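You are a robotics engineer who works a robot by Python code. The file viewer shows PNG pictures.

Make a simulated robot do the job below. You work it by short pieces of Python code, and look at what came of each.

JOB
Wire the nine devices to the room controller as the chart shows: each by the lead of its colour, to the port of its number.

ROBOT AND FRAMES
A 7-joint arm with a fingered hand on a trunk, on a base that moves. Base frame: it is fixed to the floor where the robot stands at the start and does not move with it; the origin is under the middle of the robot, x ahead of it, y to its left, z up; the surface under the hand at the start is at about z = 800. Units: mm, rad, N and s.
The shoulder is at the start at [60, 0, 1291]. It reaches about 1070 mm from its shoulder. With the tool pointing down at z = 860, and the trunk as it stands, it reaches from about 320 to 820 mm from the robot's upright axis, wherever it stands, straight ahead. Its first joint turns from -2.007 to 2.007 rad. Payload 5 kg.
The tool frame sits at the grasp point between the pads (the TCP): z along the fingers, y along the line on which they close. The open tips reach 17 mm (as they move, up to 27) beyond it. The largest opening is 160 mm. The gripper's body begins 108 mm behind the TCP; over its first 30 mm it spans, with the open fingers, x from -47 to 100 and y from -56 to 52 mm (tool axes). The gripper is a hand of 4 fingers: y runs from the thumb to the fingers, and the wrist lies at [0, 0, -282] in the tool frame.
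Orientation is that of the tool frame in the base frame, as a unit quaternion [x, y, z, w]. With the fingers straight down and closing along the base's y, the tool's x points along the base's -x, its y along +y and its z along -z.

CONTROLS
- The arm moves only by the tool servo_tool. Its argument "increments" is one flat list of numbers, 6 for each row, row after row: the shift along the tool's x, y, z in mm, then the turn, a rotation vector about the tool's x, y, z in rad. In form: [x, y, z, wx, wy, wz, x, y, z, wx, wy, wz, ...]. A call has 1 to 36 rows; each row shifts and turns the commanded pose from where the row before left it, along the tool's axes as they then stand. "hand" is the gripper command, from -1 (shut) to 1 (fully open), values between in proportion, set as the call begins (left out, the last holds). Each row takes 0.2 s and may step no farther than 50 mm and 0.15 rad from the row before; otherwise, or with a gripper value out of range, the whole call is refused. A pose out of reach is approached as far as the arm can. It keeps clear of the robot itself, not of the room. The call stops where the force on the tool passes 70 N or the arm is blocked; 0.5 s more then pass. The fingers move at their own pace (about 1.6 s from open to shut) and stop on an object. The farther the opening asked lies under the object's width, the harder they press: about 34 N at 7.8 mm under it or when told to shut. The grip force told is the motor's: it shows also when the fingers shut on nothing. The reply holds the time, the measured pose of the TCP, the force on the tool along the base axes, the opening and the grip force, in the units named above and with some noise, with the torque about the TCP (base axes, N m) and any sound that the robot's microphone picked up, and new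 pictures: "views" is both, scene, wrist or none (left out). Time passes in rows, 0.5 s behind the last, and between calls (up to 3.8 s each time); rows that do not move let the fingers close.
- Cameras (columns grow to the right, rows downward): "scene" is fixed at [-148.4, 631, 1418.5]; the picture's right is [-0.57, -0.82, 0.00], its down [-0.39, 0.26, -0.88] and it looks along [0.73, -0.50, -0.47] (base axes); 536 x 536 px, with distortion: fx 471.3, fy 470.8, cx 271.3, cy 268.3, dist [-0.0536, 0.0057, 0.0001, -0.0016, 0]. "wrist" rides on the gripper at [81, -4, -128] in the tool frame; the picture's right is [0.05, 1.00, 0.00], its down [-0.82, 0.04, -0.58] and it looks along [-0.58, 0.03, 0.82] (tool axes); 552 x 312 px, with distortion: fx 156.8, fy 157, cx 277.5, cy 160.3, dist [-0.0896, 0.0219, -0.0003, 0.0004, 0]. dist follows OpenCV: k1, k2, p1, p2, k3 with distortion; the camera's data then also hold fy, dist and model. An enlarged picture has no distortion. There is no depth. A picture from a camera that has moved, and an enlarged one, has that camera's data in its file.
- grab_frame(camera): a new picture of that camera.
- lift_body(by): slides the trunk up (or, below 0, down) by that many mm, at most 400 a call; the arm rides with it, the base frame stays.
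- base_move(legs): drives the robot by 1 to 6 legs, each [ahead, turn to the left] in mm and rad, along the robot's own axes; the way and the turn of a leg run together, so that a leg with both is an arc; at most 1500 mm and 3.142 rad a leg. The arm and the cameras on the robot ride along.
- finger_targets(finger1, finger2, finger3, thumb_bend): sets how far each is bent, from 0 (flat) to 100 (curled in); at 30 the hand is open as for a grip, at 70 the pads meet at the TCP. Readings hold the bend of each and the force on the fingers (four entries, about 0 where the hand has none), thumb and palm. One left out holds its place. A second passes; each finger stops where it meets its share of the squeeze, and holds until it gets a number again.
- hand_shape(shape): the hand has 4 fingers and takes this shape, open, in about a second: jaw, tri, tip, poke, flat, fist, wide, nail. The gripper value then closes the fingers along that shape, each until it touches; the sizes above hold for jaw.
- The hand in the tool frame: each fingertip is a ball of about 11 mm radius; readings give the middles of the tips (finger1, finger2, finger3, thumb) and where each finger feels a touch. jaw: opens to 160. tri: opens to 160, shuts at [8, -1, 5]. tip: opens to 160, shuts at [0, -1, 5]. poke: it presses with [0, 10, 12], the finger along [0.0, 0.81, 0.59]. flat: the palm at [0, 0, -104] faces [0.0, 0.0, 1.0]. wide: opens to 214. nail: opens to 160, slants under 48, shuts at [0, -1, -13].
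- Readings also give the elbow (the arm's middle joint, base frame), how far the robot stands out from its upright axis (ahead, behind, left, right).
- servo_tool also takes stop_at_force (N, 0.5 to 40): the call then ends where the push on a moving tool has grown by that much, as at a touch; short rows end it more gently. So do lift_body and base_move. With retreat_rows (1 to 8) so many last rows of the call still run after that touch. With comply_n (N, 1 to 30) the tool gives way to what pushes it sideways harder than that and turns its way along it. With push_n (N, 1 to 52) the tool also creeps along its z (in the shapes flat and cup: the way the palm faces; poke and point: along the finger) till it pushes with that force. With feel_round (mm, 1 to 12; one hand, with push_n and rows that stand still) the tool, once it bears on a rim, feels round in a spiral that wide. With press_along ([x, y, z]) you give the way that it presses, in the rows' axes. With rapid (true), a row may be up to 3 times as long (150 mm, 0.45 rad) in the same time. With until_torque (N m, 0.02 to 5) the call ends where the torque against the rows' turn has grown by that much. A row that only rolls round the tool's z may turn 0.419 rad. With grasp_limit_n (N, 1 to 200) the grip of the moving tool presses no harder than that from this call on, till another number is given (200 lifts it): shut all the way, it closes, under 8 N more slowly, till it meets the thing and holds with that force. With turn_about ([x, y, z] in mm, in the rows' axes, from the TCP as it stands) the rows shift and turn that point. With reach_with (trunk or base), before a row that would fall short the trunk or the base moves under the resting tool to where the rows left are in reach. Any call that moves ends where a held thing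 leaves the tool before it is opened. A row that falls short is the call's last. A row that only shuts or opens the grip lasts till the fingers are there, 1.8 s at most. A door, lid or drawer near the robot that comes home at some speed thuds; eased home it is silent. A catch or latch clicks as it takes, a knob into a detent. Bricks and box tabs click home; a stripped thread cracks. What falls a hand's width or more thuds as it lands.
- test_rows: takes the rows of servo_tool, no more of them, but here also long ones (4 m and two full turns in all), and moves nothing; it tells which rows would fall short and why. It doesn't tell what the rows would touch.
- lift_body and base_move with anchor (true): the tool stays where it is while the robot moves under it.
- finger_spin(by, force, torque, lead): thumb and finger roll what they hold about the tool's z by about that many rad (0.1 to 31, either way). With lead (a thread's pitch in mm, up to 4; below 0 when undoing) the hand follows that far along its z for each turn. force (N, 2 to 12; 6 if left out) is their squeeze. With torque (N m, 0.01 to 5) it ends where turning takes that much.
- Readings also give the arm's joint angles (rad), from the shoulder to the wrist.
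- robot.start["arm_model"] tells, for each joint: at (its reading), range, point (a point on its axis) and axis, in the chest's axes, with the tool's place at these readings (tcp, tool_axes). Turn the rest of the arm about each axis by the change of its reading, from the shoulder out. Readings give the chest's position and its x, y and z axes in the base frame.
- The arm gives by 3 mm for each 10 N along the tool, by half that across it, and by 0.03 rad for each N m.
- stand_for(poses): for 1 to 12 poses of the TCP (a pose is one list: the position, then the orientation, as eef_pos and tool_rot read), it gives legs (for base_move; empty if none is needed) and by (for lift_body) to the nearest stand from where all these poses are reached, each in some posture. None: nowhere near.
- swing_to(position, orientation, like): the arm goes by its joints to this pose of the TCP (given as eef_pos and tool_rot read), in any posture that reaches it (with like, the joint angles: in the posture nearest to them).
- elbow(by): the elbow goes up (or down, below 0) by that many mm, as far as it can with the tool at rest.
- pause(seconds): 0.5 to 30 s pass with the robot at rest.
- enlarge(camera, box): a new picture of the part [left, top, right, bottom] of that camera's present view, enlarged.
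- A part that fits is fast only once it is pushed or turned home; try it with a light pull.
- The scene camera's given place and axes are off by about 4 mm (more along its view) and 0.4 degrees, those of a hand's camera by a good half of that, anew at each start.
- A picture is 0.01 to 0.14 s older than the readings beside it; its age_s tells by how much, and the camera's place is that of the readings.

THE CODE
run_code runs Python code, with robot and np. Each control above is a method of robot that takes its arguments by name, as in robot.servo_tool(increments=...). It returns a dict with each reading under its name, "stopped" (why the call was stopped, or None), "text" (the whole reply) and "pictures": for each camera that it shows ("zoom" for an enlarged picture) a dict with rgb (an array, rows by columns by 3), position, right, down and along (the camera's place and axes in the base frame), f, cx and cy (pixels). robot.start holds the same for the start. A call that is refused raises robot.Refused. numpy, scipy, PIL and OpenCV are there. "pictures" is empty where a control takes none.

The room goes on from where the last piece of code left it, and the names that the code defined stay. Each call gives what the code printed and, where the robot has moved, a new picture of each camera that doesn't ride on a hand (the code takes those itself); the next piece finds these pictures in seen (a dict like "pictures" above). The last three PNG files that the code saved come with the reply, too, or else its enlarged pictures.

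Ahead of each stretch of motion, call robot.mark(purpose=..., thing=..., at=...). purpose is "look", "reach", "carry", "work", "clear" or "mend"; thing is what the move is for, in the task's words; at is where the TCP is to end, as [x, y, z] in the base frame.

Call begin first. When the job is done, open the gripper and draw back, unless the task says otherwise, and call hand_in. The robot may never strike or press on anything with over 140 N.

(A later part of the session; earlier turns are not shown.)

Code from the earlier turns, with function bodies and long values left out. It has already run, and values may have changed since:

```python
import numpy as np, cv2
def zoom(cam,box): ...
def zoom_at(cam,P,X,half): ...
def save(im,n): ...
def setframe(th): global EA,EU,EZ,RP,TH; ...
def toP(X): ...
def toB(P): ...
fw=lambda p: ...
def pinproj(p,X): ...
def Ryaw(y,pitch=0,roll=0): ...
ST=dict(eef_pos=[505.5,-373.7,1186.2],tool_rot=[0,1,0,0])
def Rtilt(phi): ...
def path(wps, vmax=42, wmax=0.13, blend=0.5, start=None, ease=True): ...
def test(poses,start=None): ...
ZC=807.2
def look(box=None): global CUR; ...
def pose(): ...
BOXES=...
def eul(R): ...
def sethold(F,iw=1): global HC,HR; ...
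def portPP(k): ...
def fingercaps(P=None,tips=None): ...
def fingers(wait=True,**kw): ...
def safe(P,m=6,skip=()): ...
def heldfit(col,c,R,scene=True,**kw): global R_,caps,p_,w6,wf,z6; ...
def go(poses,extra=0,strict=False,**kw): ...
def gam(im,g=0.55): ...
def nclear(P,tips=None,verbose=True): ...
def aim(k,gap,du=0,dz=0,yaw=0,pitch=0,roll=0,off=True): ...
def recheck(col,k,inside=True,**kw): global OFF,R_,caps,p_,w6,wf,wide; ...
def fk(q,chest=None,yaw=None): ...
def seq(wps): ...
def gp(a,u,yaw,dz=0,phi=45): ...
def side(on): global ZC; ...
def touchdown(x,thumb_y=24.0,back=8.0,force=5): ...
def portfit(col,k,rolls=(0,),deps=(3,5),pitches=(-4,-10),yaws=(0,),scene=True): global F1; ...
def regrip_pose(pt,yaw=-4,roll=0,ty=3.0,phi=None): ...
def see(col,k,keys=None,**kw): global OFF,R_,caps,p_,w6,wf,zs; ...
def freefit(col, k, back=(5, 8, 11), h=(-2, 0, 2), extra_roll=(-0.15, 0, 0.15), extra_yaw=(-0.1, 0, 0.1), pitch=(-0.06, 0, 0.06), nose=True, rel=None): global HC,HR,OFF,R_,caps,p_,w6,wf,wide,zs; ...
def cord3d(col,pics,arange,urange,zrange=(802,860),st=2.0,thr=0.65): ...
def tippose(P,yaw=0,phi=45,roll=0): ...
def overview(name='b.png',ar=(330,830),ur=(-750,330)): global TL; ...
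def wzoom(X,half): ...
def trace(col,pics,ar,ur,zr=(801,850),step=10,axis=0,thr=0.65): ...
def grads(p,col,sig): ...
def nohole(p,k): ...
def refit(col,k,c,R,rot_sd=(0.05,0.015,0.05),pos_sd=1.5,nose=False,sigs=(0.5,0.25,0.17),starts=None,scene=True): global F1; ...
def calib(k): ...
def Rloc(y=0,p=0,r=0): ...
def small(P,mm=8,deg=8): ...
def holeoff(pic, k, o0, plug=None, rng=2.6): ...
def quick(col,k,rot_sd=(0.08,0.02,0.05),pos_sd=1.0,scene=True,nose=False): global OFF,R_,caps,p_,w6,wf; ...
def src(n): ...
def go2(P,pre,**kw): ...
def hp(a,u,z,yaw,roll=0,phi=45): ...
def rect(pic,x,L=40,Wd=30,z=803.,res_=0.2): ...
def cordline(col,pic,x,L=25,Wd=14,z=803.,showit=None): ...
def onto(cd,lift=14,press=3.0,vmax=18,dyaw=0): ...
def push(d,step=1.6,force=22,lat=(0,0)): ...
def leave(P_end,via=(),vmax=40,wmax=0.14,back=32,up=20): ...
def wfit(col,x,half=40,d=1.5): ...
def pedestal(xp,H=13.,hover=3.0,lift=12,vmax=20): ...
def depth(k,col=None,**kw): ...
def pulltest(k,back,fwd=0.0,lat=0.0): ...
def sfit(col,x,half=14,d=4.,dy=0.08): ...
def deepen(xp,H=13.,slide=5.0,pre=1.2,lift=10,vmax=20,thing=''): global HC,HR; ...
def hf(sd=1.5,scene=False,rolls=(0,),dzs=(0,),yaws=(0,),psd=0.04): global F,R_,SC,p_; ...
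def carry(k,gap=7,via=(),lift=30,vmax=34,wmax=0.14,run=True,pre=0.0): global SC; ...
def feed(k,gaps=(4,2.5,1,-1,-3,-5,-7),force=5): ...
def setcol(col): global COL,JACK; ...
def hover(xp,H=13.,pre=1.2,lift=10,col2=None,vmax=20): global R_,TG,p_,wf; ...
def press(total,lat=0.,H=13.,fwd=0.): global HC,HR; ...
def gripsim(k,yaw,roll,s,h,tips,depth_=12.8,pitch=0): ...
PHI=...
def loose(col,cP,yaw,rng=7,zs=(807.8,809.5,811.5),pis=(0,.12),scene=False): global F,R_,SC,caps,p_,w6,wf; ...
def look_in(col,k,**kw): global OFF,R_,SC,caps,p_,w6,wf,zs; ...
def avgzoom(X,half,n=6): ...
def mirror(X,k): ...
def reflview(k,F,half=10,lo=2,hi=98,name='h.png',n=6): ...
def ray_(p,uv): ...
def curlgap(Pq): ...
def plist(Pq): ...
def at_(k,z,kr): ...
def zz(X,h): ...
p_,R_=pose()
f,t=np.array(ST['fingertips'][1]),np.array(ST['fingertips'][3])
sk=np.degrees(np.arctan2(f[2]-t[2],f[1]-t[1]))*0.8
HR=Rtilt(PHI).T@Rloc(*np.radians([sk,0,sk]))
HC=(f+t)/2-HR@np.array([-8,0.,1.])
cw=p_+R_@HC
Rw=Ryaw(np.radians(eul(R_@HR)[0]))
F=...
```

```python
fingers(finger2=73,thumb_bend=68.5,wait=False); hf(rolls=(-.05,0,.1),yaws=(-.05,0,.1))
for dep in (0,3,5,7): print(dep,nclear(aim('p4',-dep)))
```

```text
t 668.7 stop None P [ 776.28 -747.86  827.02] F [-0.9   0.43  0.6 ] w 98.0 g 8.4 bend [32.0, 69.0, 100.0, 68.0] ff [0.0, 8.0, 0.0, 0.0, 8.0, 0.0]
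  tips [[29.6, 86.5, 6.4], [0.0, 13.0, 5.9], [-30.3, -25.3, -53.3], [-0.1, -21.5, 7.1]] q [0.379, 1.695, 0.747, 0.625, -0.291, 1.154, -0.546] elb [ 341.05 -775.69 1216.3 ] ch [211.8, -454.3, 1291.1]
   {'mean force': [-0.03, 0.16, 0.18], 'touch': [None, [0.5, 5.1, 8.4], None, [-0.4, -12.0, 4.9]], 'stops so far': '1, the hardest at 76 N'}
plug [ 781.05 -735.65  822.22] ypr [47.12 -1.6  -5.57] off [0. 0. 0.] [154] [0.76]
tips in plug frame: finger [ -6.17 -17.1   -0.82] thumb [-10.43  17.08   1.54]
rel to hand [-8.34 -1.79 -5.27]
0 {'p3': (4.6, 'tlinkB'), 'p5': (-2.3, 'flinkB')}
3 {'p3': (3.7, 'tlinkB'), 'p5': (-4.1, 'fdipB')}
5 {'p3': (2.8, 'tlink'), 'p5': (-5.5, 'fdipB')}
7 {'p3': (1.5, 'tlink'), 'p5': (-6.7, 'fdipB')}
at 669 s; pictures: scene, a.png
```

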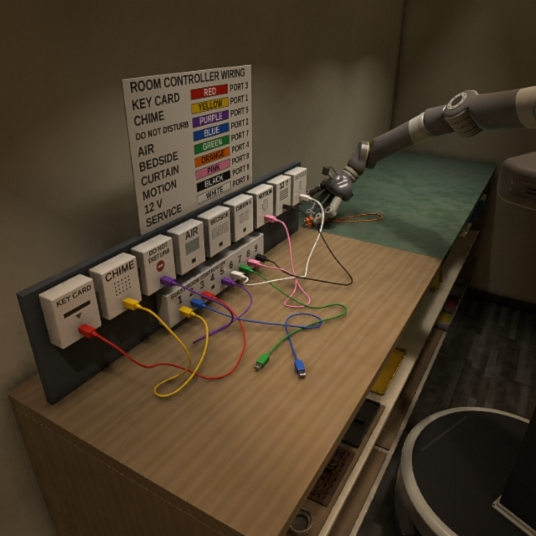

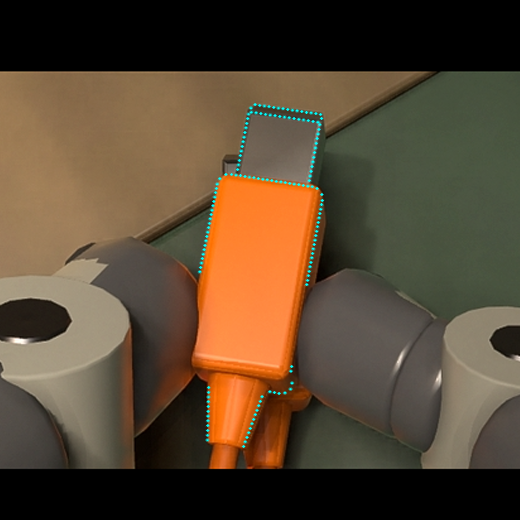

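```python
fingers(thumb_bend=69.3,wait=False); hf(rolls=(0,.1,.2),yaws=(0,.1,.2))
for dep in (0,3,5,7): print(dep,nclear(aim('p4',-dep)))
```

```text
t 669.7 stop None P [ 776.32 -747.77  826.81] F [-0.18  0.09  0.2 ] w 86.5 g 15.6 bend [32.0, 63.0, 100.0, 69.0] ff [0.1, 15.6, 0.1, 0.0, 15.7, 0.0]
  tips [[29.6, 86.5, 6.4], [0.4, 22.5, 8.9], [-30.3, -25.3, -53.3], [-0.4, -9.4, 1.1]] q [0.379, 1.695, 0.747, 0.625, -0.291, 1.152, -0.546] elb [ 341.05 -775.69 1216.3 ] ch [211.9, -454.3, 1291.1]
   {'mean force': [-0.23, 0.02, 0.04], 'touch': [None, [-0.2, 16.5, 5.6], None, [-0.3, -0.2, 3.8]], 'stops so far': '1, the hardest at 76 N'}
plug [ 787.06 -742.45  824.73] ypr [69.8  -2.75  9.91] off [0. 0. 0.] [168] [0.77]
tips in plug frame: finger [ -8.12 -15.57  -0.79] thumb [-5.85 17.19 -1.72]
rel to hand [14.35 -3.04 10.11]
0 {'p3': (-8.5, 'tdipB'), 'p2': (13.3, 'tmidB'), 'p5': (6.8, 'ftip')}
3 {'p3': (-10.5, 'tdipB'), 'p2': (12.1, 'tmidB'), 'p5': (5.7, 'ftip')}
5 {'p3': (-11.9, 'tdipB'), 'p2': (11.3, 'tmidB'), 'p5': (4.8, 'flink')}
7 {'p3': (-13.2, 'tdipB'), 'p2': (10.5, 'tmid'), 'p5': (3.8, 'flink')}
at 670 s; pictures: scene, a.png
```

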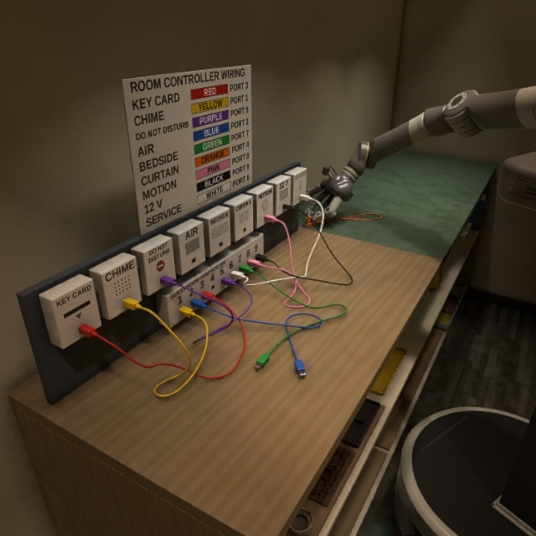

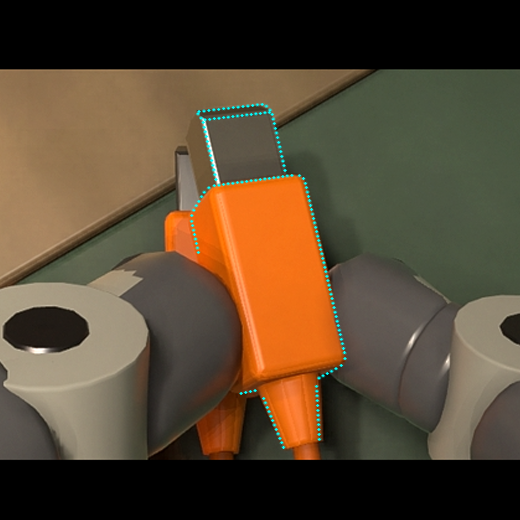

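```python
fingers(thumb_bend=68.4,wait=False)
def refitgrip(s=-8.5,h=1.,**kw):
    global HC,HR
    f,t=np.array(ST['fingertips'][1]),np.array(ST['fingertips'][3]); sk=np.clip((f[1]+t[1])/2+2.5,-12,12)*1.6
    HR=Rtilt(PHI).T@Rloc(*np.radians([sk,0,sk*0.8])); HC=(f+t)/2-HR@np.array([s,0.,h]); hf(rolls=(-.1,0,.1),yaws=(-.1,0,.1),**kw)
refitgrip()
for dep in (0,3,5,7): print(dep,nclear(aim('p4',-dep)))
```

```text
t 671.1 stop None P [ 776.16 -747.9   827.22] F [-0.37  0.62  1.  ] w 90.0 g 1.1 bend [32.0, 62.0, 100.0, 69.0] ff [0.0, 0.7, 0.0, 0.1, 1.6, 0.0]
  tips [[29.6, 86.5, 6.4], [-1.0, 23.0, 8.8], [-30.3, -25.3, -53.3], [0.1, -13.5, 3.6]] q [0.379, 1.695, 0.747, 0.625, -0.291, 1.152, -0.546] elb [ 341.05 -775.69 1216.3 ] ch [211.7, -454.4, 1291.1]
   {'mean force': [-0.06, 0.16, 0.07], 'touch': [None, [0.4, 13.8, 9.1], None, [-4.3, -4.4, 7.2]], 'stops so far': '1, the hardest at 76 N'}
plug [ 788.64 -740.11  822.06] ypr [53.89  1.24 -0.2 ] off [0. 0. 0.] [168] [0.79]
tips in plug frame: finger [ -7.49 -17.38  -1.91] thumb [-11.46  19.04   2.43]
rel to hand [-1.56  1.02  0.08]
0 {'p3': (2.0, 'tlinkB'), 'p5': (-0.0, 'flinkB')}
3 {'p3': (0.8, 'tlinkB'), 'p5': (-1.2, 'flinkB')}
5 {'p3': (0.2, 'tlinkB'), 'p5': (-2.1, 'fdipB')}
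7 {'p3': (-0.3, 'tlink'), 'p5': (-3.4, 'fdipB')}
at 671 s; pictures: scene, a.png
```

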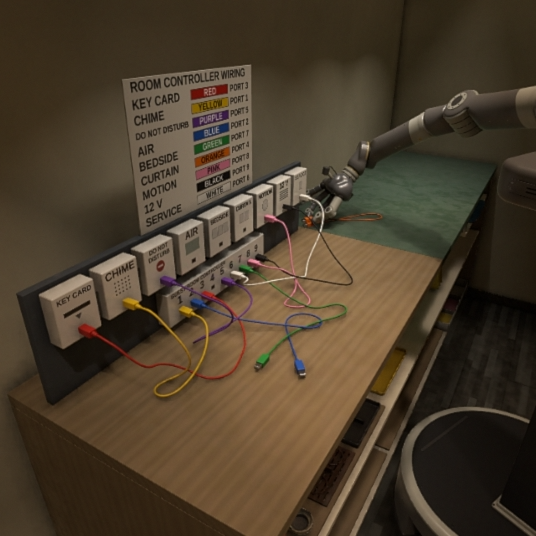

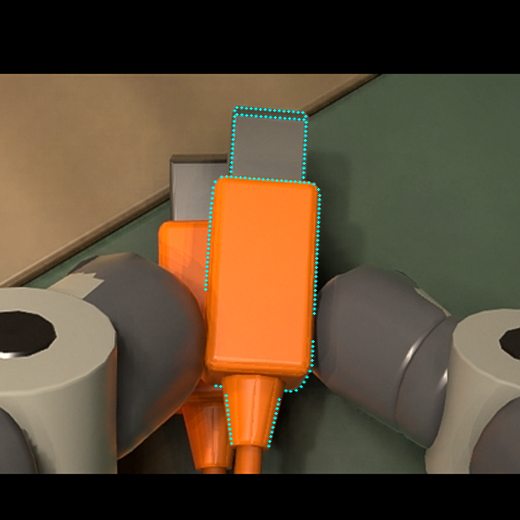

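```python
fingers(finger2=69.5,wait=False); refitgrip()
for dep in (0,3,5,7): print(dep,nclear(aim('p4',-dep)))
```

```text
t 672.0 stop None P [ 776.32 -747.77  826.82] F [-0.17 -0.36  0.4 ] w 91.7 g 7.5 bend [32.0, 65.0, 100.0, 67.0] ff [0.0, 7.5, 0.0, 0.1, 7.4, 0.1]
  tips [[29.6, 86.5, 6.4], [-0.2, 18.9, 8.1], [-30.3, -25.3, -53.3], [0.1, -14.5, 1.5]] q [0.379, 1.695, 0.747, 0.625, -0.291, 1.152, -0.546] elb [ 341.05 -775.69 1216.3 ] ch [211.9, -454.3, 1291.1]
   {'mean force': [-0.31, 0.06, 0.47], 'touch': [None, [-0.7, 11.1, 6.0], None, [0.2, -4.0, 2.5]], 'stops so far': '1, the hardest at 76 N'}
plug [ 784.31 -738.97  824.29] ypr [60.53  0.09 15.48] off [0. 0. 0.] [153] [0.71]
tips in plug frame: finger [ -7.72 -16.99   1.29] thumb [-9.19 16.74 -3.13]
rel to hand [ 5.08 -0.16 15.72]
0 {'p3': (-5.9, 'tdipB'), 'p5': (5.3, 'ftip')}
3 {'p3': (-7.9, 'tdipB'), 'p5': (4.1, 'flink')}
5 {'p3': (-9.2, 'tdipB'), 'p5': (3.0, 'flink')}
7 {'p3': (-10.3, 'tdipB'), 'p5': (1.9, 'flink')}
at 672 s; pictures: scene, a.png
```

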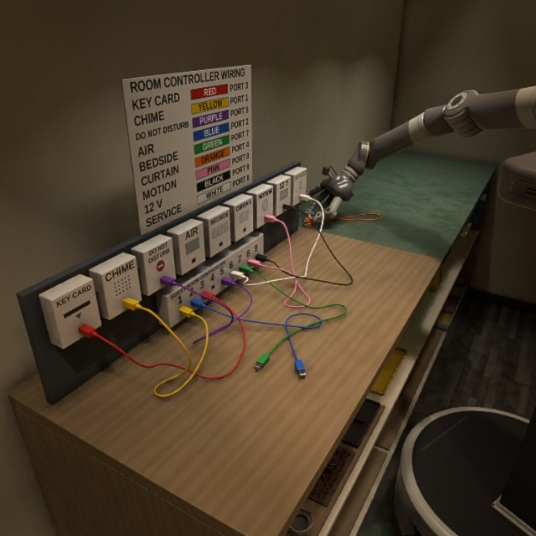

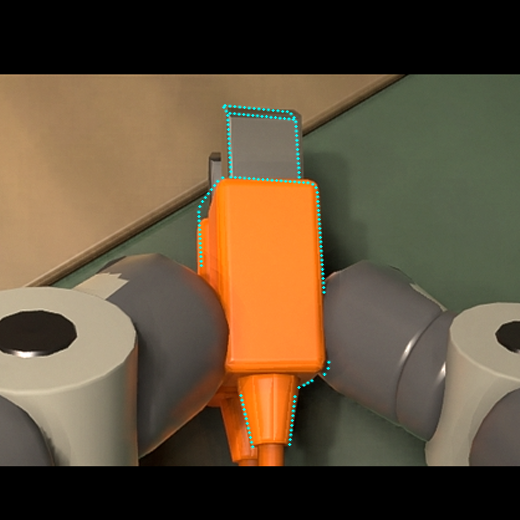

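```python
fingers(finger2=72,wait=False); refitgrip()
for dep in (0,3,5,7): print(dep,nclear(aim('p4',-dep)))
```

```text
t 673.0 stop None P [ 776.31 -747.78  826.81] F [-0.39  1.51  0.6 ] w 91.6 g 11.2 bend [32.0, 65.0, 100.0, 68.0] ff [0.1, 11.3, 0.0, 0.0, 11.2, 0.0]
  tips [[29.6, 86.5, 6.4], [0.7, 17.8, 8.1], [-30.3, -25.3, -53.3], [-0.1, -14.1, 3.8]] q [0.379, 1.695, 0.747, 0.625, -0.291, 1.152, -0.546] elb [ 341.05 -775.69 1216.3 ] ch [211.9, -454.3, 1291.1]
   {'mean force': [-0.12, 0.01, 0.3], 'touch': [None, [-0.3, 11.2, 8.0], None, [0.0, -4.7, 3.1]], 'stops so far': '1, the hardest at 76 N'}
plug [ 785.47 -738.74  822.36] ypr [57.46  0.45  1.27] off [0. 0. 0.] [145] [0.74]
tips in plug frame: finger [ -6.97 -15.18  -0.44] thumb [-9.46 16.88  1.17]
rel to hand [2.02 0.21 1.53]
0 {'p3': (1.1, 'tlinkB'), 'p5': (3.3, 'flinkB')}
3 {'p3': (-0.0, 'tlinkB'), 'p5': (2.3, 'flinkB')}
5 {'p3': (-1.2, 'tdipB'), 'p5': (1.2, 'fdipB')}
7 {'p3': (-2.5, 'tdipB'), 'p5': (-0.0, 'fdipB')}
at 673 s; pictures: scene, a.png
```

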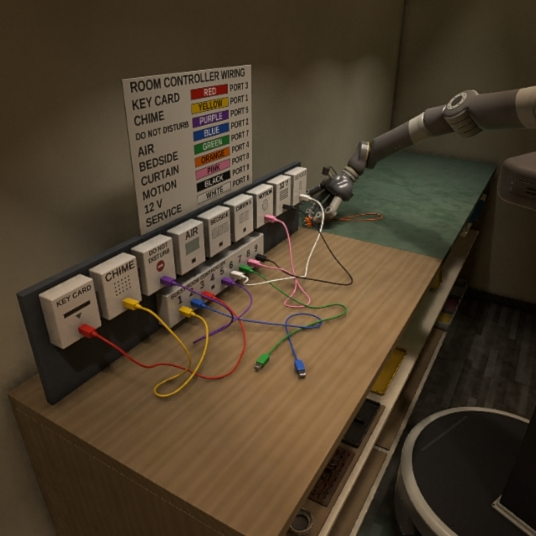

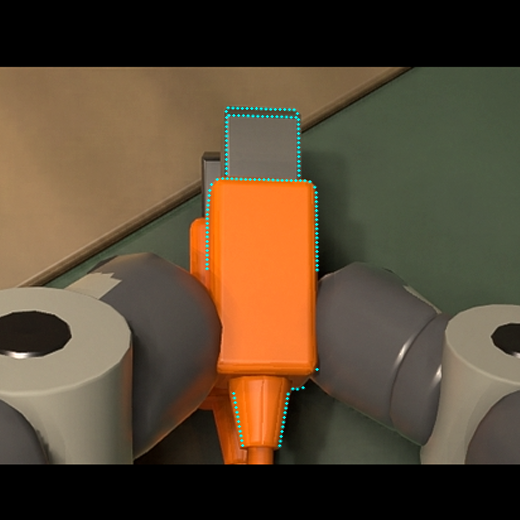

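```python
A=aim('p4',-5); c4=portPP('p4')
for (a,b,r_),n in zip(fingercaps(A),['ftip','flink','fmid','fdip','ttip','tlink','tmid','tdip']): print(n,(toP(a)-c4).round(1),(toP(b)-c4).round(1),r_)
tips=ST['fingertips']
for s,h,pi in ((-8.2,0.4,0),(-8.2,0.4,-10),(-8.2,0.4,10),(-8.2,3,0),(-11,0.4,0),(-11,3,0),(-12.5,3.5,0)):
    print(s,h,pi,[gripsim('p4',1,0.5,s,h,tips,depth_=d_,pitch=pi) for d_ in (5,8)])
for pi in (0,3,5): print('plug pitched',pi,nclear(aim('p4',-5,pitch=pi,roll=1.5)))
```

```text
ftip [-30.5 -15.7  -0.4] [-30.5 -15.8  -0.4] 11.8
flink [-30.5 -15.7  -0.4] [-43.8 -31.9  12.7] 10.8
fmid [-43.8 -31.9  12.7] [-74.1 -48.2  41.6] 11
fdip [-48.8 -31.8   7.7] [-38.9 -31.9  17.7] 13
ttip [-33.   16.4   1.2] [-33.   16.3   1.2] 13.8
tlink [-33.   16.4   1.2] [-45.1  34.2  13.4] 12.8
tmid [-45.1  34.2  13.4] [-72.4  62.8  40.8] 13
tdip [-51.5  34.2   7. ] [-38.8  34.1  19.8] 15.5
-8.2 0.4 0 [{'p3': (-0.8, 'tdipB'), 'p5': (-0.1, 'fdipB')}, {'p3': (-2.7, 'tdipB'), 'p5': (-1.7, 'fdipB')}]
-8.2 0.4 -10 [{'p3': (-0.6, 'tlink'), 'p5': (0.0, 'flink')}, {'p3': (-2.5, 'tlink'), 'p5': (-1.8, 'flink')}]
-8.2 0.4 10 [{'p3': (-1.6, 'tdipB'), 'p5': (-0.9, 'fdipB')}, {'p3': (-3.8, 'tdipB'), 'p5': (-2.7, 'fdipB')}]
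-8.2 3 0 [{'p3': (0.7, 'tlink'), 'p5': (1.3, 'flink')}, {'p3': (-1.1, 'tlink'), 'p5': (-0.5, 'flink')}]
-11 0.4 0 [{'p3': (0.7, 'tlinkB'), 'p5': (1.6, 'fdipB')}, {'p3': (-0.9, 'tdipB'), 'p5': (-0.2, 'fdipB')}]
-11 3 0 [{'p3': (2.4, 'tlinkB'), 'p5': (3.1, 'flink')}, {'p3': (0.6, 'tlink'), 'p5': (1.1, 'flink')}]
-12.5 3.5 0 [{'p3': (3.1, 'tlinkB'), 'p5': (4.1, 'flinkB')}, {'p3': (1.7, 'tlink'), 'p5': (2.3, 'flink')}]
plug pitched 0 {'p3': (-0.5, 'tdipB'), 'p5': (0.5, 'fdipB')}
plug pitched 3 {'p3': (0.7, 'tlink'), 'p5': (1.6, 'flink')}
plug pitched 5 {'p3': (1.0, 'tlink'), 'p5': (1.8, 'flink')}
at 673 s; pictures: none, as the robot has not moved
```

```python
wf=look(); save(cv2.resize(wf['rgb'],None,fx=1.8,fy=1.8),'b.png')
z=fw(zoom('wrist',[280,40,500,164])); im=z['rgb'].copy(); p_,R_=pose()
for a_ in (890,900,910):
    uv=pinproj(z,toB(np.array([[a_,u_,801] for u_ in np.arange(-900,-620,10)])))
    for q in uv: cv2.circle(im,(int(q[0]),int(q[1])),1,(0,255,255),-1)
save(cv2.resize(im,None,fx=1.8,fy=1.8),'a.png')
for t1 in ([30,125.9,-16],[30,118,-9],[30,110,-3]): print(toP(p_+R_@np.array(t1)))
```

```text
[ 885.57 -810.83  859.88]
[ 881.88 -802.3   854.88]
[ 877.7  -794.3   850.58]
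at 673 s; pictures: b.png, a.png
```

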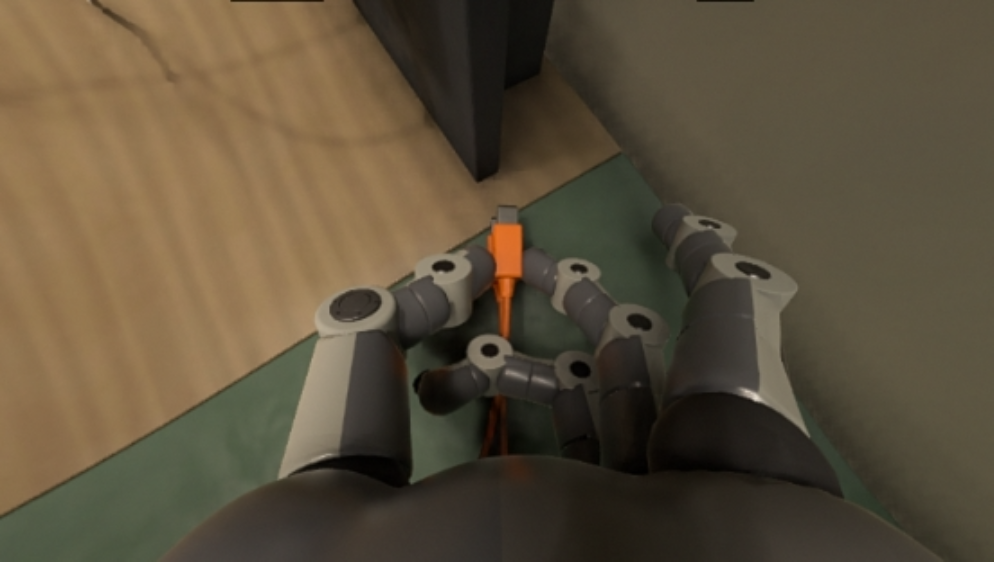

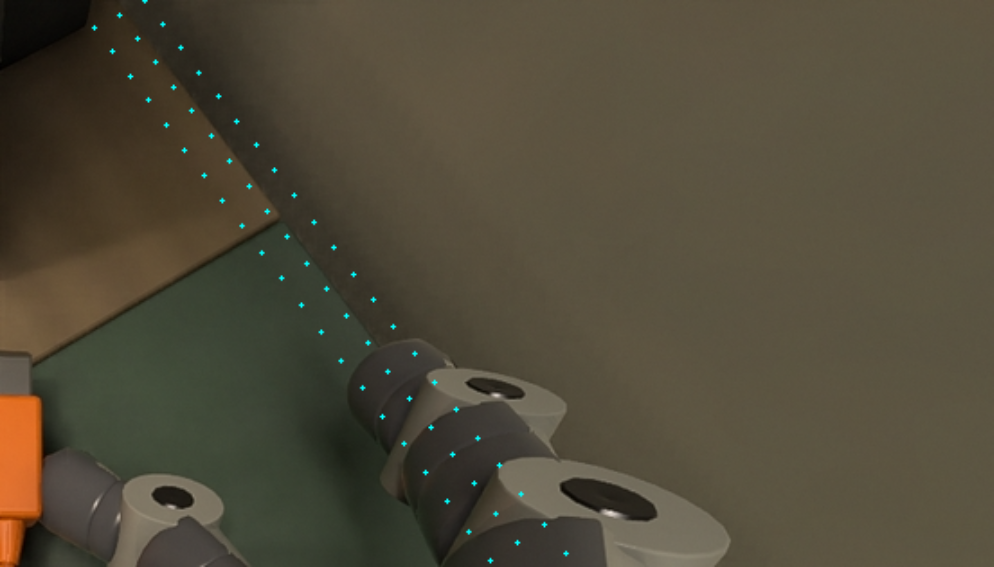

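```python
BOXES['wall']=([902,-2000,700],[1200,800,2000])
fingers(finger1=6,wait=False); hf(rolls=(-.05,0,.05),yaws=(-.05,0,.05))
```

```text
t 674.1 stop None P [ 776.29 -747.87  826.92] F [-0.68  0.21  0.1 ] w 121.0 g 12.9 bend [6.0, 64.0, 100.0, 69.0] ff [0.0, 13.1, 0.0, 0.1, 13.2, 0.1]
  tips [[29.6, 119.0, -10.1], [-0.3, 20.4, 8.9], [-30.3, -25.3, -53.3], [0.9, -12.8, 2.9]] q [0.379, 1.695, 0.747, 0.625, -0.291, 1.152, -0.546] elb [ 341.05 -775.69 1216.3 ] ch [211.8, -454.3, 1291.1]
   {'mean force': [-0.03, 0.28, -0.01], 'touch': [None, [-0.1, 13.1, 7.4], None, [-0.8, -3.3, 4.1]], 'stops so far': '1, the hardest at 76 N'}
plug [ 787.51 -740.59  823.25] ypr [61.93  0.56  6.45] off [0. 0. 0.] [144] [0.7]
tips in plug frame: finger [ -7.97 -14.74  -1.2 ] thumb [-7.61 19.   -0.03]
rel to hand [6.49 0.3  6.69]
at 674 s; pictures: scene, a.png
```

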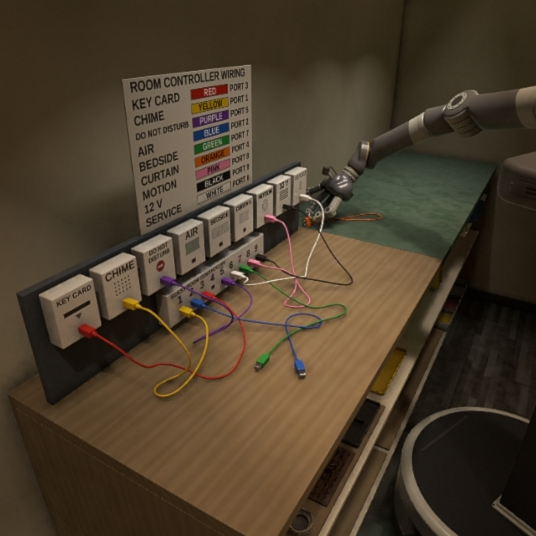

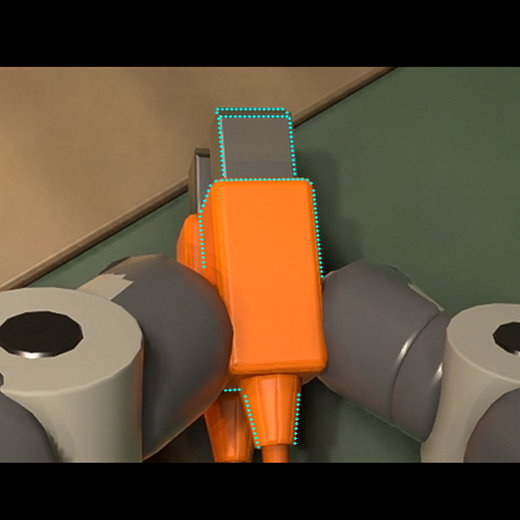

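```python
cw=p_+R_@HC; Rw=Ryaw(np.radians(56))
fingers(thumb_bend=65.8,wait=False); cw[2]=ZC+13.1
F=heldfit('orange',cw,Rw,scene=False,pos_sd=np.array([2,2,0.4]),rot_sd=(0.03,0.03,0.1),sigs=(1.2,.6,.3,.17),starts=[np.r_[Rw[:,1]*s,0,0,a] for s in(-1.5,0,1.5,3) for a in(-.07,0,.07)]); sethold(F)
```

```text
t 675.2 stop None P [ 776.32 -747.78  826.81] F [ 0.15 -0.85 -0.3 ] w 133.2 g 0.1 bend [6.0, 64.0, 100.0, 63.0] ff [0.1, 0.1, 0.0, 0.0, 0.0, 0.0]
  tips [[29.8, 119.9, -10.8], [0.0, 20.4, 9.3], [-30.3, -25.3, -53.3], [-0.1, -24.7, 2.8]] q [0.379, 1.695, 0.747, 0.625, -0.291, 1.152, -0.546] elb [ 341.05 -775.69 1216.3 ] ch [211.9, -454.3, 1291.1]
   {'mean force': [-0.02, 0.17, 0.14], 'stops so far': '1, the hardest at 76 N'}
plug [ 785.52 -737.54  820.96] ypr [54.16  0.54 -0.62] off [0. 0. 0.] [194] [0.8]
tips in plug frame: finger [ -6.67 -18.81  -0.92] thumb [-12.38  26.15   3.85]
at 675 s; pictures: scene, a.png
```

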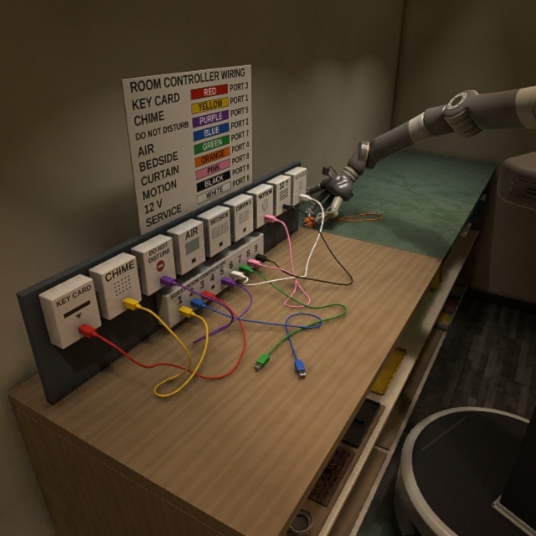

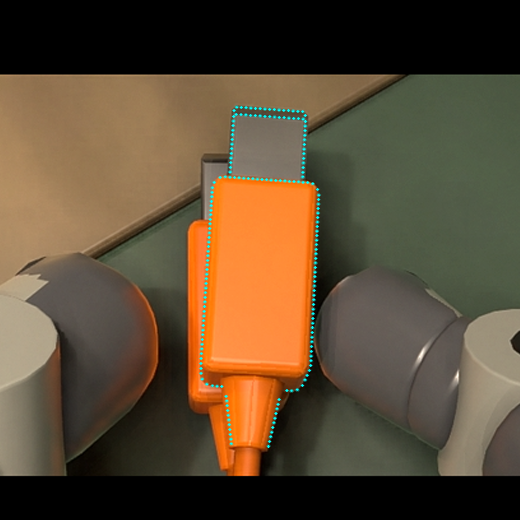

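```python
p0,R0=pose(); cw=p0+R0@HC; Rw=R0@HR; Rf=Ryaw(np.radians(55))
go([(p0-Rf[:,1]*1.8-Rf[:,0]*0.5+EZ*0.7,R0),(p0-Rf[:,1]*3.2-Rf[:,0]*1.5+EZ*1.6,R0)])
F=heldfit('orange',cw,Rw,scene=False,pos_sd=np.array([2,2,0.4]),rot_sd=(0.03,0.03,0.1),sigs=(1.2,.6,.3,.17)); sethold(F)
```

```text
t 675.9 stop None P [ 778.09 -749.75  829.54] F [-0.67 -0.02  0.3 ] w 131.9 g 0.1 bend [6.0, 64.0, 100.0, 65.0] ff [0.0, 0.0, 0.0, 0.0, 0.1, 0.1]
  tips [[29.8, 119.9, -10.8], [0.0, 20.4, 9.3], [-30.3, -25.3, -53.3], [-0.3, -23.3, 3.7]] q [0.37, 1.7, 0.744, 0.599, -0.295, 1.175, -0.553] elb [ 341.22 -773.23 1213.  ] ch [211.9, -454.3, 1291.1]
   {"joints allow a turn about the tool's z of": [3.84, -2.618], 'stops so far': '1, the hardest at 76 N'}
plug [ 785.6  -736.67  820.99] ypr [54.17  0.72 -0.96] off [0. 0. 0.] [188] [0.76]
tips in plug frame: finger [ -8.   -21.86   1.56] thumb [-13.21  21.68   5.83]
at 676 s; pictures: scene, a.png
```

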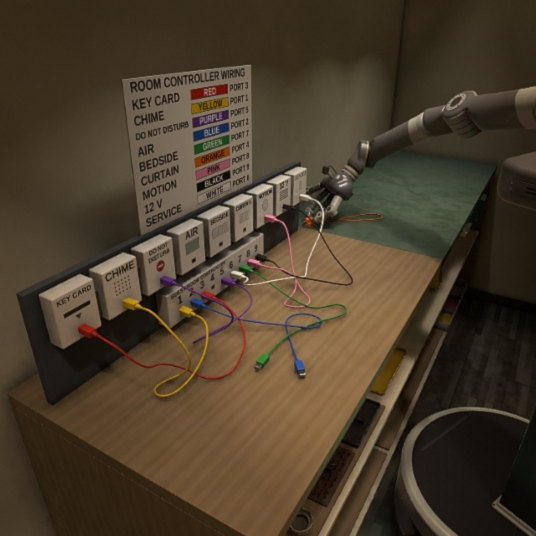

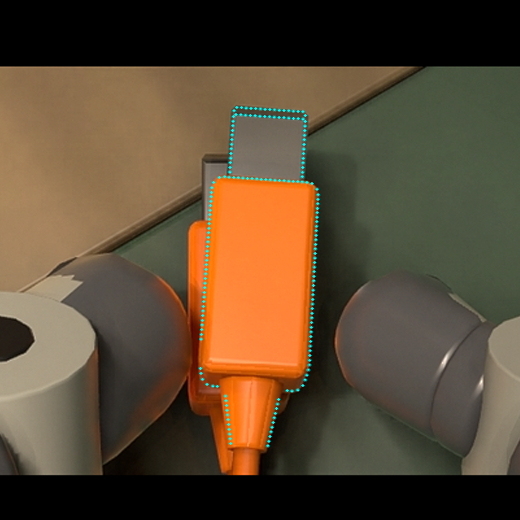

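```python
p0,R0=pose(); go([(p0-EZ*1.5,R0)])
fingers(finger2=73,thumb_bend=67,wait=False); refitgrip(s=-10.5,h=2.5)
for dep in (0,3,5,7): print(dep,nclear(aim('p4',-dep)))
```

```text
t 676.4 stop None P [ 777.05 -749.26  826.08] F [-0.1   0.27 -0.1 ] w 131.9 g 0.1 bend [6.0, 64.0, 100.0, 65.0] ff [0.0, 0.0, 0.0, 0.0, 0.0, 0.1]
  tips [[29.8, 119.9, -10.8], [0.0, 20.4, 9.3], [-30.3, -25.3, -53.3], [-0.3, -23.3, 3.7]] q [0.368, 1.703, 0.744, 0.593, -0.295, 1.176, -0.555] elb [ 339.34 -771.35 1209.7 ] ch [211.9, -454.3, 1291.1]
   {"joints allow a turn about the tool's z of": [3.84, -2.618], 'stops so far': '1, the hardest at 76 N'}
t 677.5 stop None P [ 777.01 -749.52  826.08] F [-0.99  0.25 -0.5 ] w 127.7 g 15.2 bend [6.0, 68.0, 100.0, 68.0] ff [0.0, 15.0, 0.0, 0.1, 15.1, 0.1]
  tips [[29.8, 119.9, -10.8], [0.3, 14.0, 5.8], [-30.3, -25.3, -53.3], [-0.4, -17.7, 4.9]] q [0.368, 1.703, 0.744, 0.593, -0.295, 1.175, -0.553] elb [ 339.34 -771.35 1209.7 ] ch [211.9, -454.3, 1291.1]
   {'mean force': [-0.08, -0.07, 0.3], 'touch': [None, [0.8, 6.7, 7.0], None, [-0.3, -9.0, 5.0]], 'stops so far': '1, the hardest at 76 N'}
plug [ 785.   -738.5   820.68] ypr [58.96 -0.73 -0.21] off [0. 0. 0.] [146] [0.71]
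tips in plug frame: finger [-10.1  -13.1    1.62] thumb [-9.31 18.61  1.76]
rel to hand [ 3.46 -1.02 -0.03]
0 {'p3': (0.3, 'tlinkB'), 'p5': (7.1, 'flinkB')}
3 {'p3': (-0.6, 'tlinkB'), 'p5': (6.0, 'flinkB')}
5 {'p3': (-1.4, 'tdipB'), 'p5': (5.3, 'flinkB')}
7 {'p3': (-2.8, 'tdipB'), 'p5': (4.3, 'flink')}
at 678 s; pictures: scene, a.png
```

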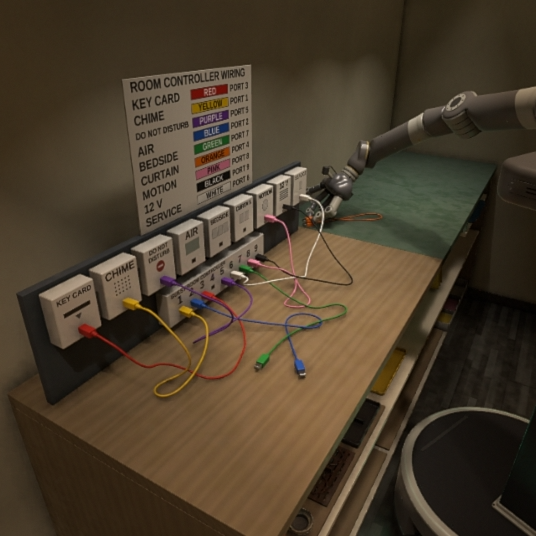

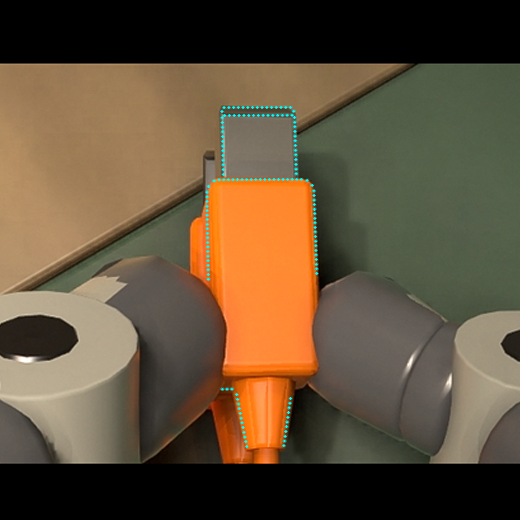

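```python
p0,R0=pose()
W=[(p0+EZ*35-EA*8,R0),hp(650,-760,980,45),hp(420,-690,1200,22)]
P=path(W,vmax=36,wmax=0.14); safe(P)
full=P+path([hp(370,-520,1240,10),hp(430,-320,1090,0),hp(540,-170,920,-3),aim('p4',60,dz=25),aim('p4',8)],start=P[-1],vmax=40); test(full); test(P)
robot.mark(purpose='carry',thing='orange plug to port 4',at=[float(v) for v in aim('p4',7)[0]])
go(P); SC=robot.grab_frame(camera='scene')['pictures']['scene']; save(gam(zoom('scene',[280,110,460,290])['rgb'],0.75),'a.png')
wf=look(); save(cv2.resize(wf['rgb'],None,fx=1.8,fy=1.8),'b.png')
```

```text
{'wall': (9.4, 'f1tip', 0), 'table': (24.1, 'thtip', 0)}
36 would fall short: row 17, 18, 19, 20, 21, 22, 23, 24, 25, 26, 27, 28, 29, 30, 31, 32, 33, 34, 35, 36 (row 17: joint 4 at its end (1 is at the shoulder); short by 33.0 mm and 0.035 rad; another posture of the arm reaches the last pose; with reach_with the robot looks for a place from which the rows are in reach)
fingertips at the last pose, as now bent (base frame): [[770.0, 57.0, 883.0], [723.0, 149.0, 849.0], [649.0, 165.0, 872.0], [708.0, 179.0, 852.0]]
17 every row is in reach
fingertips at the last pose, as now bent (base frame): [[770.0, -519.0, 1233.0], [688.0, -455.0, 1200.0], [614.0, -473.0, 1221.0], [662.0, -435.0, 1203.0]]
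t 682.7 stop None P [ 417.06 -693.06 1205.6 ] F [ 0.01 -0.45 -0.7 ] w 124.4 g 16.1 bend [6.0, 67.0, 100.0, 67.0] ff [0.1, 15.6, 0.0, 0.0, 15.6, 0.0]
  tips [[29.8, 119.9, -10.8], [0.0, 16.7, 6.4], [-30.3, -25.3, -53.3], [0.6, -15.1, 2.5]] q [0.897, -0.065, 0.368, 2.498, 0.873, 1.026, -0.876] elb [  68.99 -533.52 1683.4 ] ch [211.7, -454.3, 1291.2]
   {'touch': [None, [-0.1, 9.9, 6.1], None, [0.0, -5.9, 3.7]], "joints allow a turn about the tool's z of": [3.84, -2.094], 'stops so far': '1, the hardest at 76 N'}
at 683 s; pictures: scene, a.png, b.png
```

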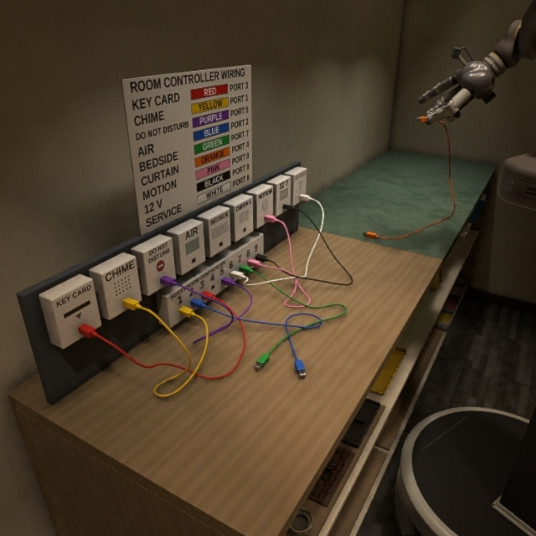

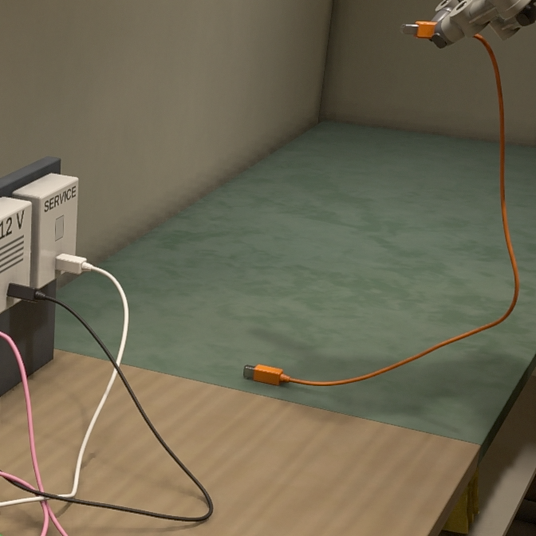

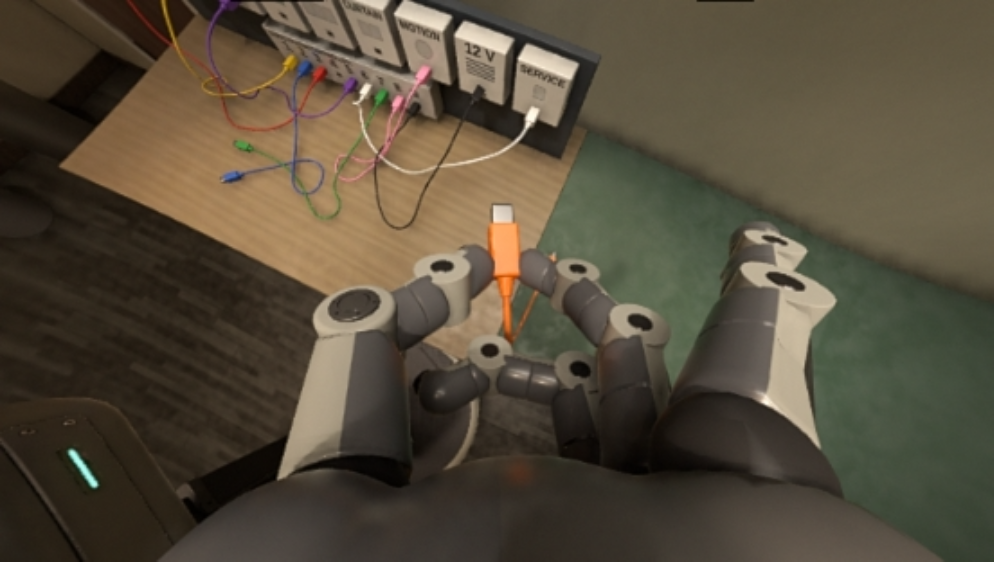

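```python
hf(rolls=(0,.08),yaws=(0,.08))
A=aim('p4',9,dz=14,pitch=2)
W=[hp(490,-560,1130,12),hp(505,-330,1020,3),hp(570,-175,925,-2),aim('p4',50,dz=34,pitch=2),A]
P=path(W,vmax=36,wmax=0.14); safe(P); t=test(P)['text']
for q in P[-4:]: print(toP(q[0]),nclear(q))
for dep in (0,3,5,7): print(dep,nclear(aim('p4',-dep,pitch=2)))
```

```text
plug [ 429.64 -688.51 1201.66] ypr [27.12  4.92  5.63] off [0. 0. 0.] [139] [0.91]
tips in plug frame: finger [-10.04 -15.43  -0.  ] thumb [-10.    16.61   0.18]
rel to hand [4.77 4.94 5.41]
{'ctrl': (33.5, 'thtip', 23), 'dev': (37.7, 'f1tip', 23)}
24 would fall short: row 2, 3, 4, 5, 6, 7, 8, 9, 10, 11, 12, 13, 14, 15, 16, 17, 18, 19 (row 2: joint 4 at its end (1 is at the shoulder); short by 12.0 mm and 0.017 rad; another posture of the arm reaches the last pose; with reach_with the robot looks for a place from which the rows are in reach)
fingertips at the last pose, as now bent (base frame): [[766.0, 58.0, 904.0], [726.0, 149.0, 860.0], [650.0, 168.0, 874.0], [712.0, 178.0, 860.0]]
[ 649.82 -160.    892.82] {}
[ 681.   -156.46  878.79] {}
[ 702.71 -156.21  868.28] {}
[ 712.01 -156.21  863.74] {'p3': (13.2, 'tlinkB')}
0 {'p3': (0.3, 'tlinkB'), 'p5': (6.3, 'flinkB')}
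3 {'p3': (-1.1, 'tdipB'), 'p5': (5.2, 'flinkB')}
5 {'p3': (-2.5, 'tdipB'), 'p5': (4.6, 'flinkB')}
7 {'p3': (-3.9, 'tdipB'), 'p5': (3.4, 'flink')}
at 683 s; pictures: scene, a.png
```

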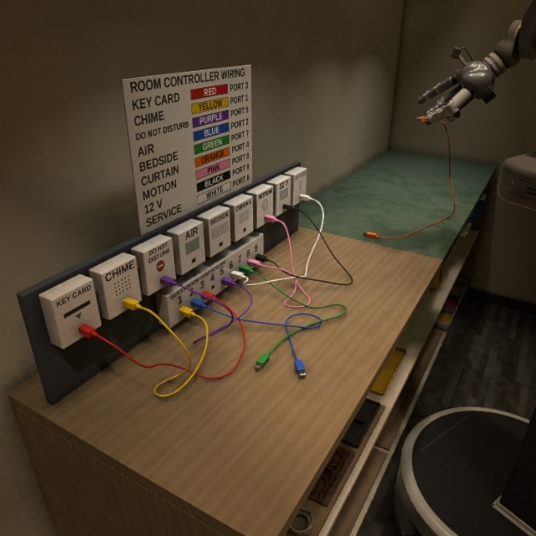

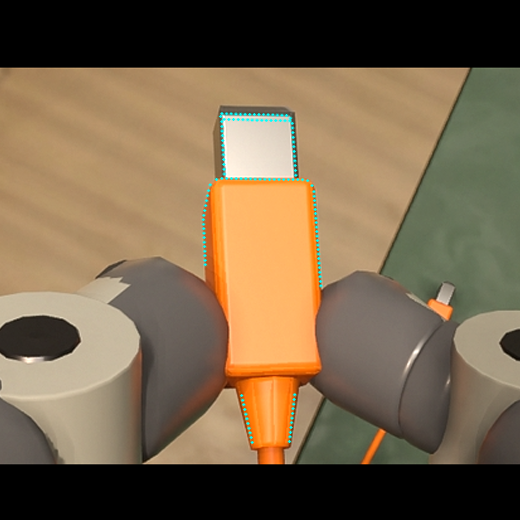

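```python
f,t=np.array(ST['fingertips'][1]),np.array(ST['fingertips'][3])
HR=Rtilt(PHI).T@Rloc(*np.radians([5,-1,4])); HC=(f+t)/2-HR@np.array([-10,0.5,1.2]); hf(psd=0.02)
A=aim('p4',9,dz=14,pitch=2)
W=[hp(520,-610,1130,15),hp(560,-350,1010,6),hp(590,-185,925,0),aim('p4',50,dz=34,pitch=2),A]
P=path(W,vmax=36,wmax=0.14); safe(P); t=test(P)['text']
save(gam(zoom_at('scene',SC,toB([560,-735,808]),12)['rgb'],0.75),'b.png')
```

```text
plug [ 429.26 -688.59 1202.29] ypr [27.4  -0.72  5.16] off [0. 0. 0.] [143] [0.95]
tips in plug frame: finger [ -9.86 -15.45   0.23] thumb [-9.33 16.59  0.66]
rel to hand [ 5.08 -0.7   4.93]
{'ctrl': (32.8, 'thtip', 22), 'dev': (35.1, 'f1tip', 22)}
23 would fall short: row 6, 7, 8, 9, 10, 11, 12, 13, 14, 15, 16 (row 6: joint 4 at its end (1 is at the shoulder); short by 35.0 mm and 0.035 rad; another posture of the arm reaches the last pose; with reach_with the robot looks for a place from which the rows are in reach)
fingertips at the last pose, as now bent (base frame): [[769.0, 60.0, 903.0], [726.0, 150.0, 860.0], [652.0, 170.0, 880.0], [713.0, 179.0, 861.0]]
at 683 s; pictures: scene, a.png, b.png
```

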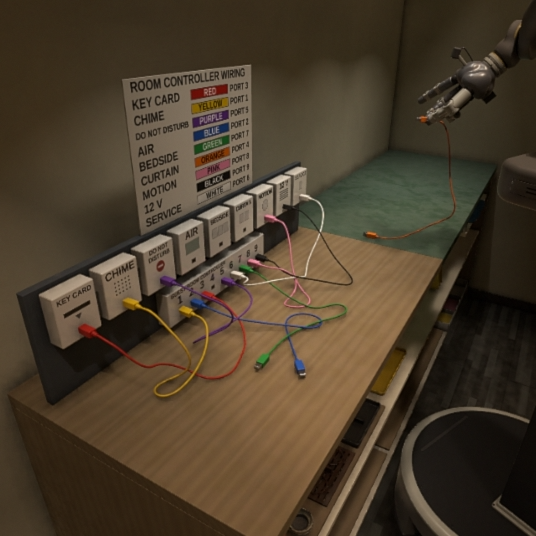

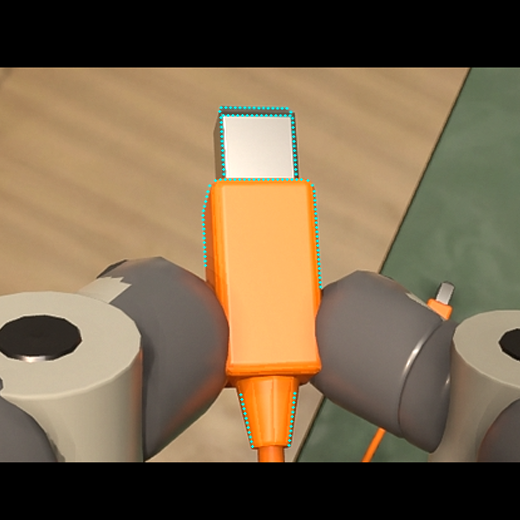

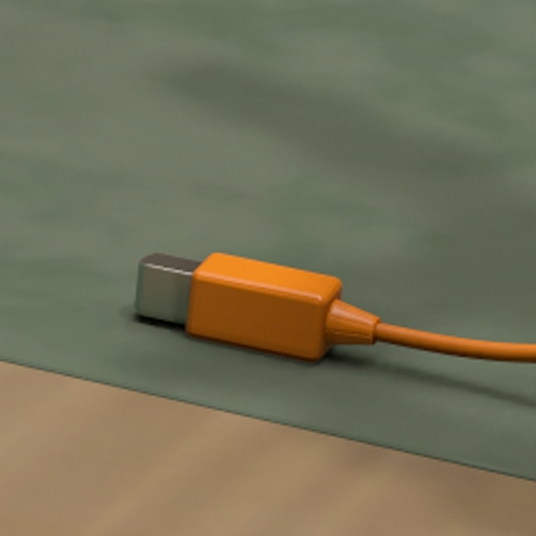

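```python
W=[hp(545,-630,1120,24),hp(585,-450,1030,22),hp(590,-200,935,3),aim('p4',50,dz=34,pitch=2),A]
P=path(W,vmax=36,wmax=0.14); safe(P); t=test(P)['text']; assert t.startswith('every')
go(P); SC=robot.grab_frame(camera='scene')['pictures']['scene']; recheck('orange','p4',inside=False,scene=False)
save(cv2.resize(wf['rgb'],None,fx=1.8,fy=1.8),'b.png')
```

```text
{'ctrl': (32.8, 'thtip', 23), 'dev': (35.1, 'f1tip', 23)}
24 every row is in reach
fingertips at the last pose, as now bent (base frame): [[769.0, 59.0, 903.0], [726.0, 150.0, 860.0], [652.0, 170.0, 880.0], [713.0, 179.0, 861.0]]
t 689.3 stop None P [ 716.21 -158.62  862.78] F [-0.07 -0.63  0.4 ] w 124.5 g 15.7 bend [6.0, 66.0, 100.0, 68.0] ff [0.1, 15.6, 0.0, 0.0, 15.4, 0.0]
  tips [[29.8, 119.9, -10.8], [0.0, 16.7, 6.4], [-30.3, -25.3, -53.3], [0.6, -15.1, 2.5]] q [-1.459, 1.33, -0.543, 1.33, 2.541, -0.293, 0.183] elb [ 263.09 -205.34 1350.8 ] ch [212.4, -455.8, 1289.1]
   {'touch': [None, [0.0, 10.3, 6.0], None, [-0.2, -5.3, 3.9]], "joints allow a turn about the tool's z of": [2.967, -3.665], 'stops so far': '1, the hardest at 76 N'}
no holes
predicted [-5.64 -2.5  12.42] [-0.14  2.06 -0.15]
ypr [-0.09  2.82 -3.6 ] [146] [0.74] tip [-5.91 -2.86 12.32]
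tips in plug frame: finger [ -9.61 -15.01  -1.06] thumb [-9.06 16.94  1.3 ]
at 690 s; pictures: scene, a.png, b.png
```

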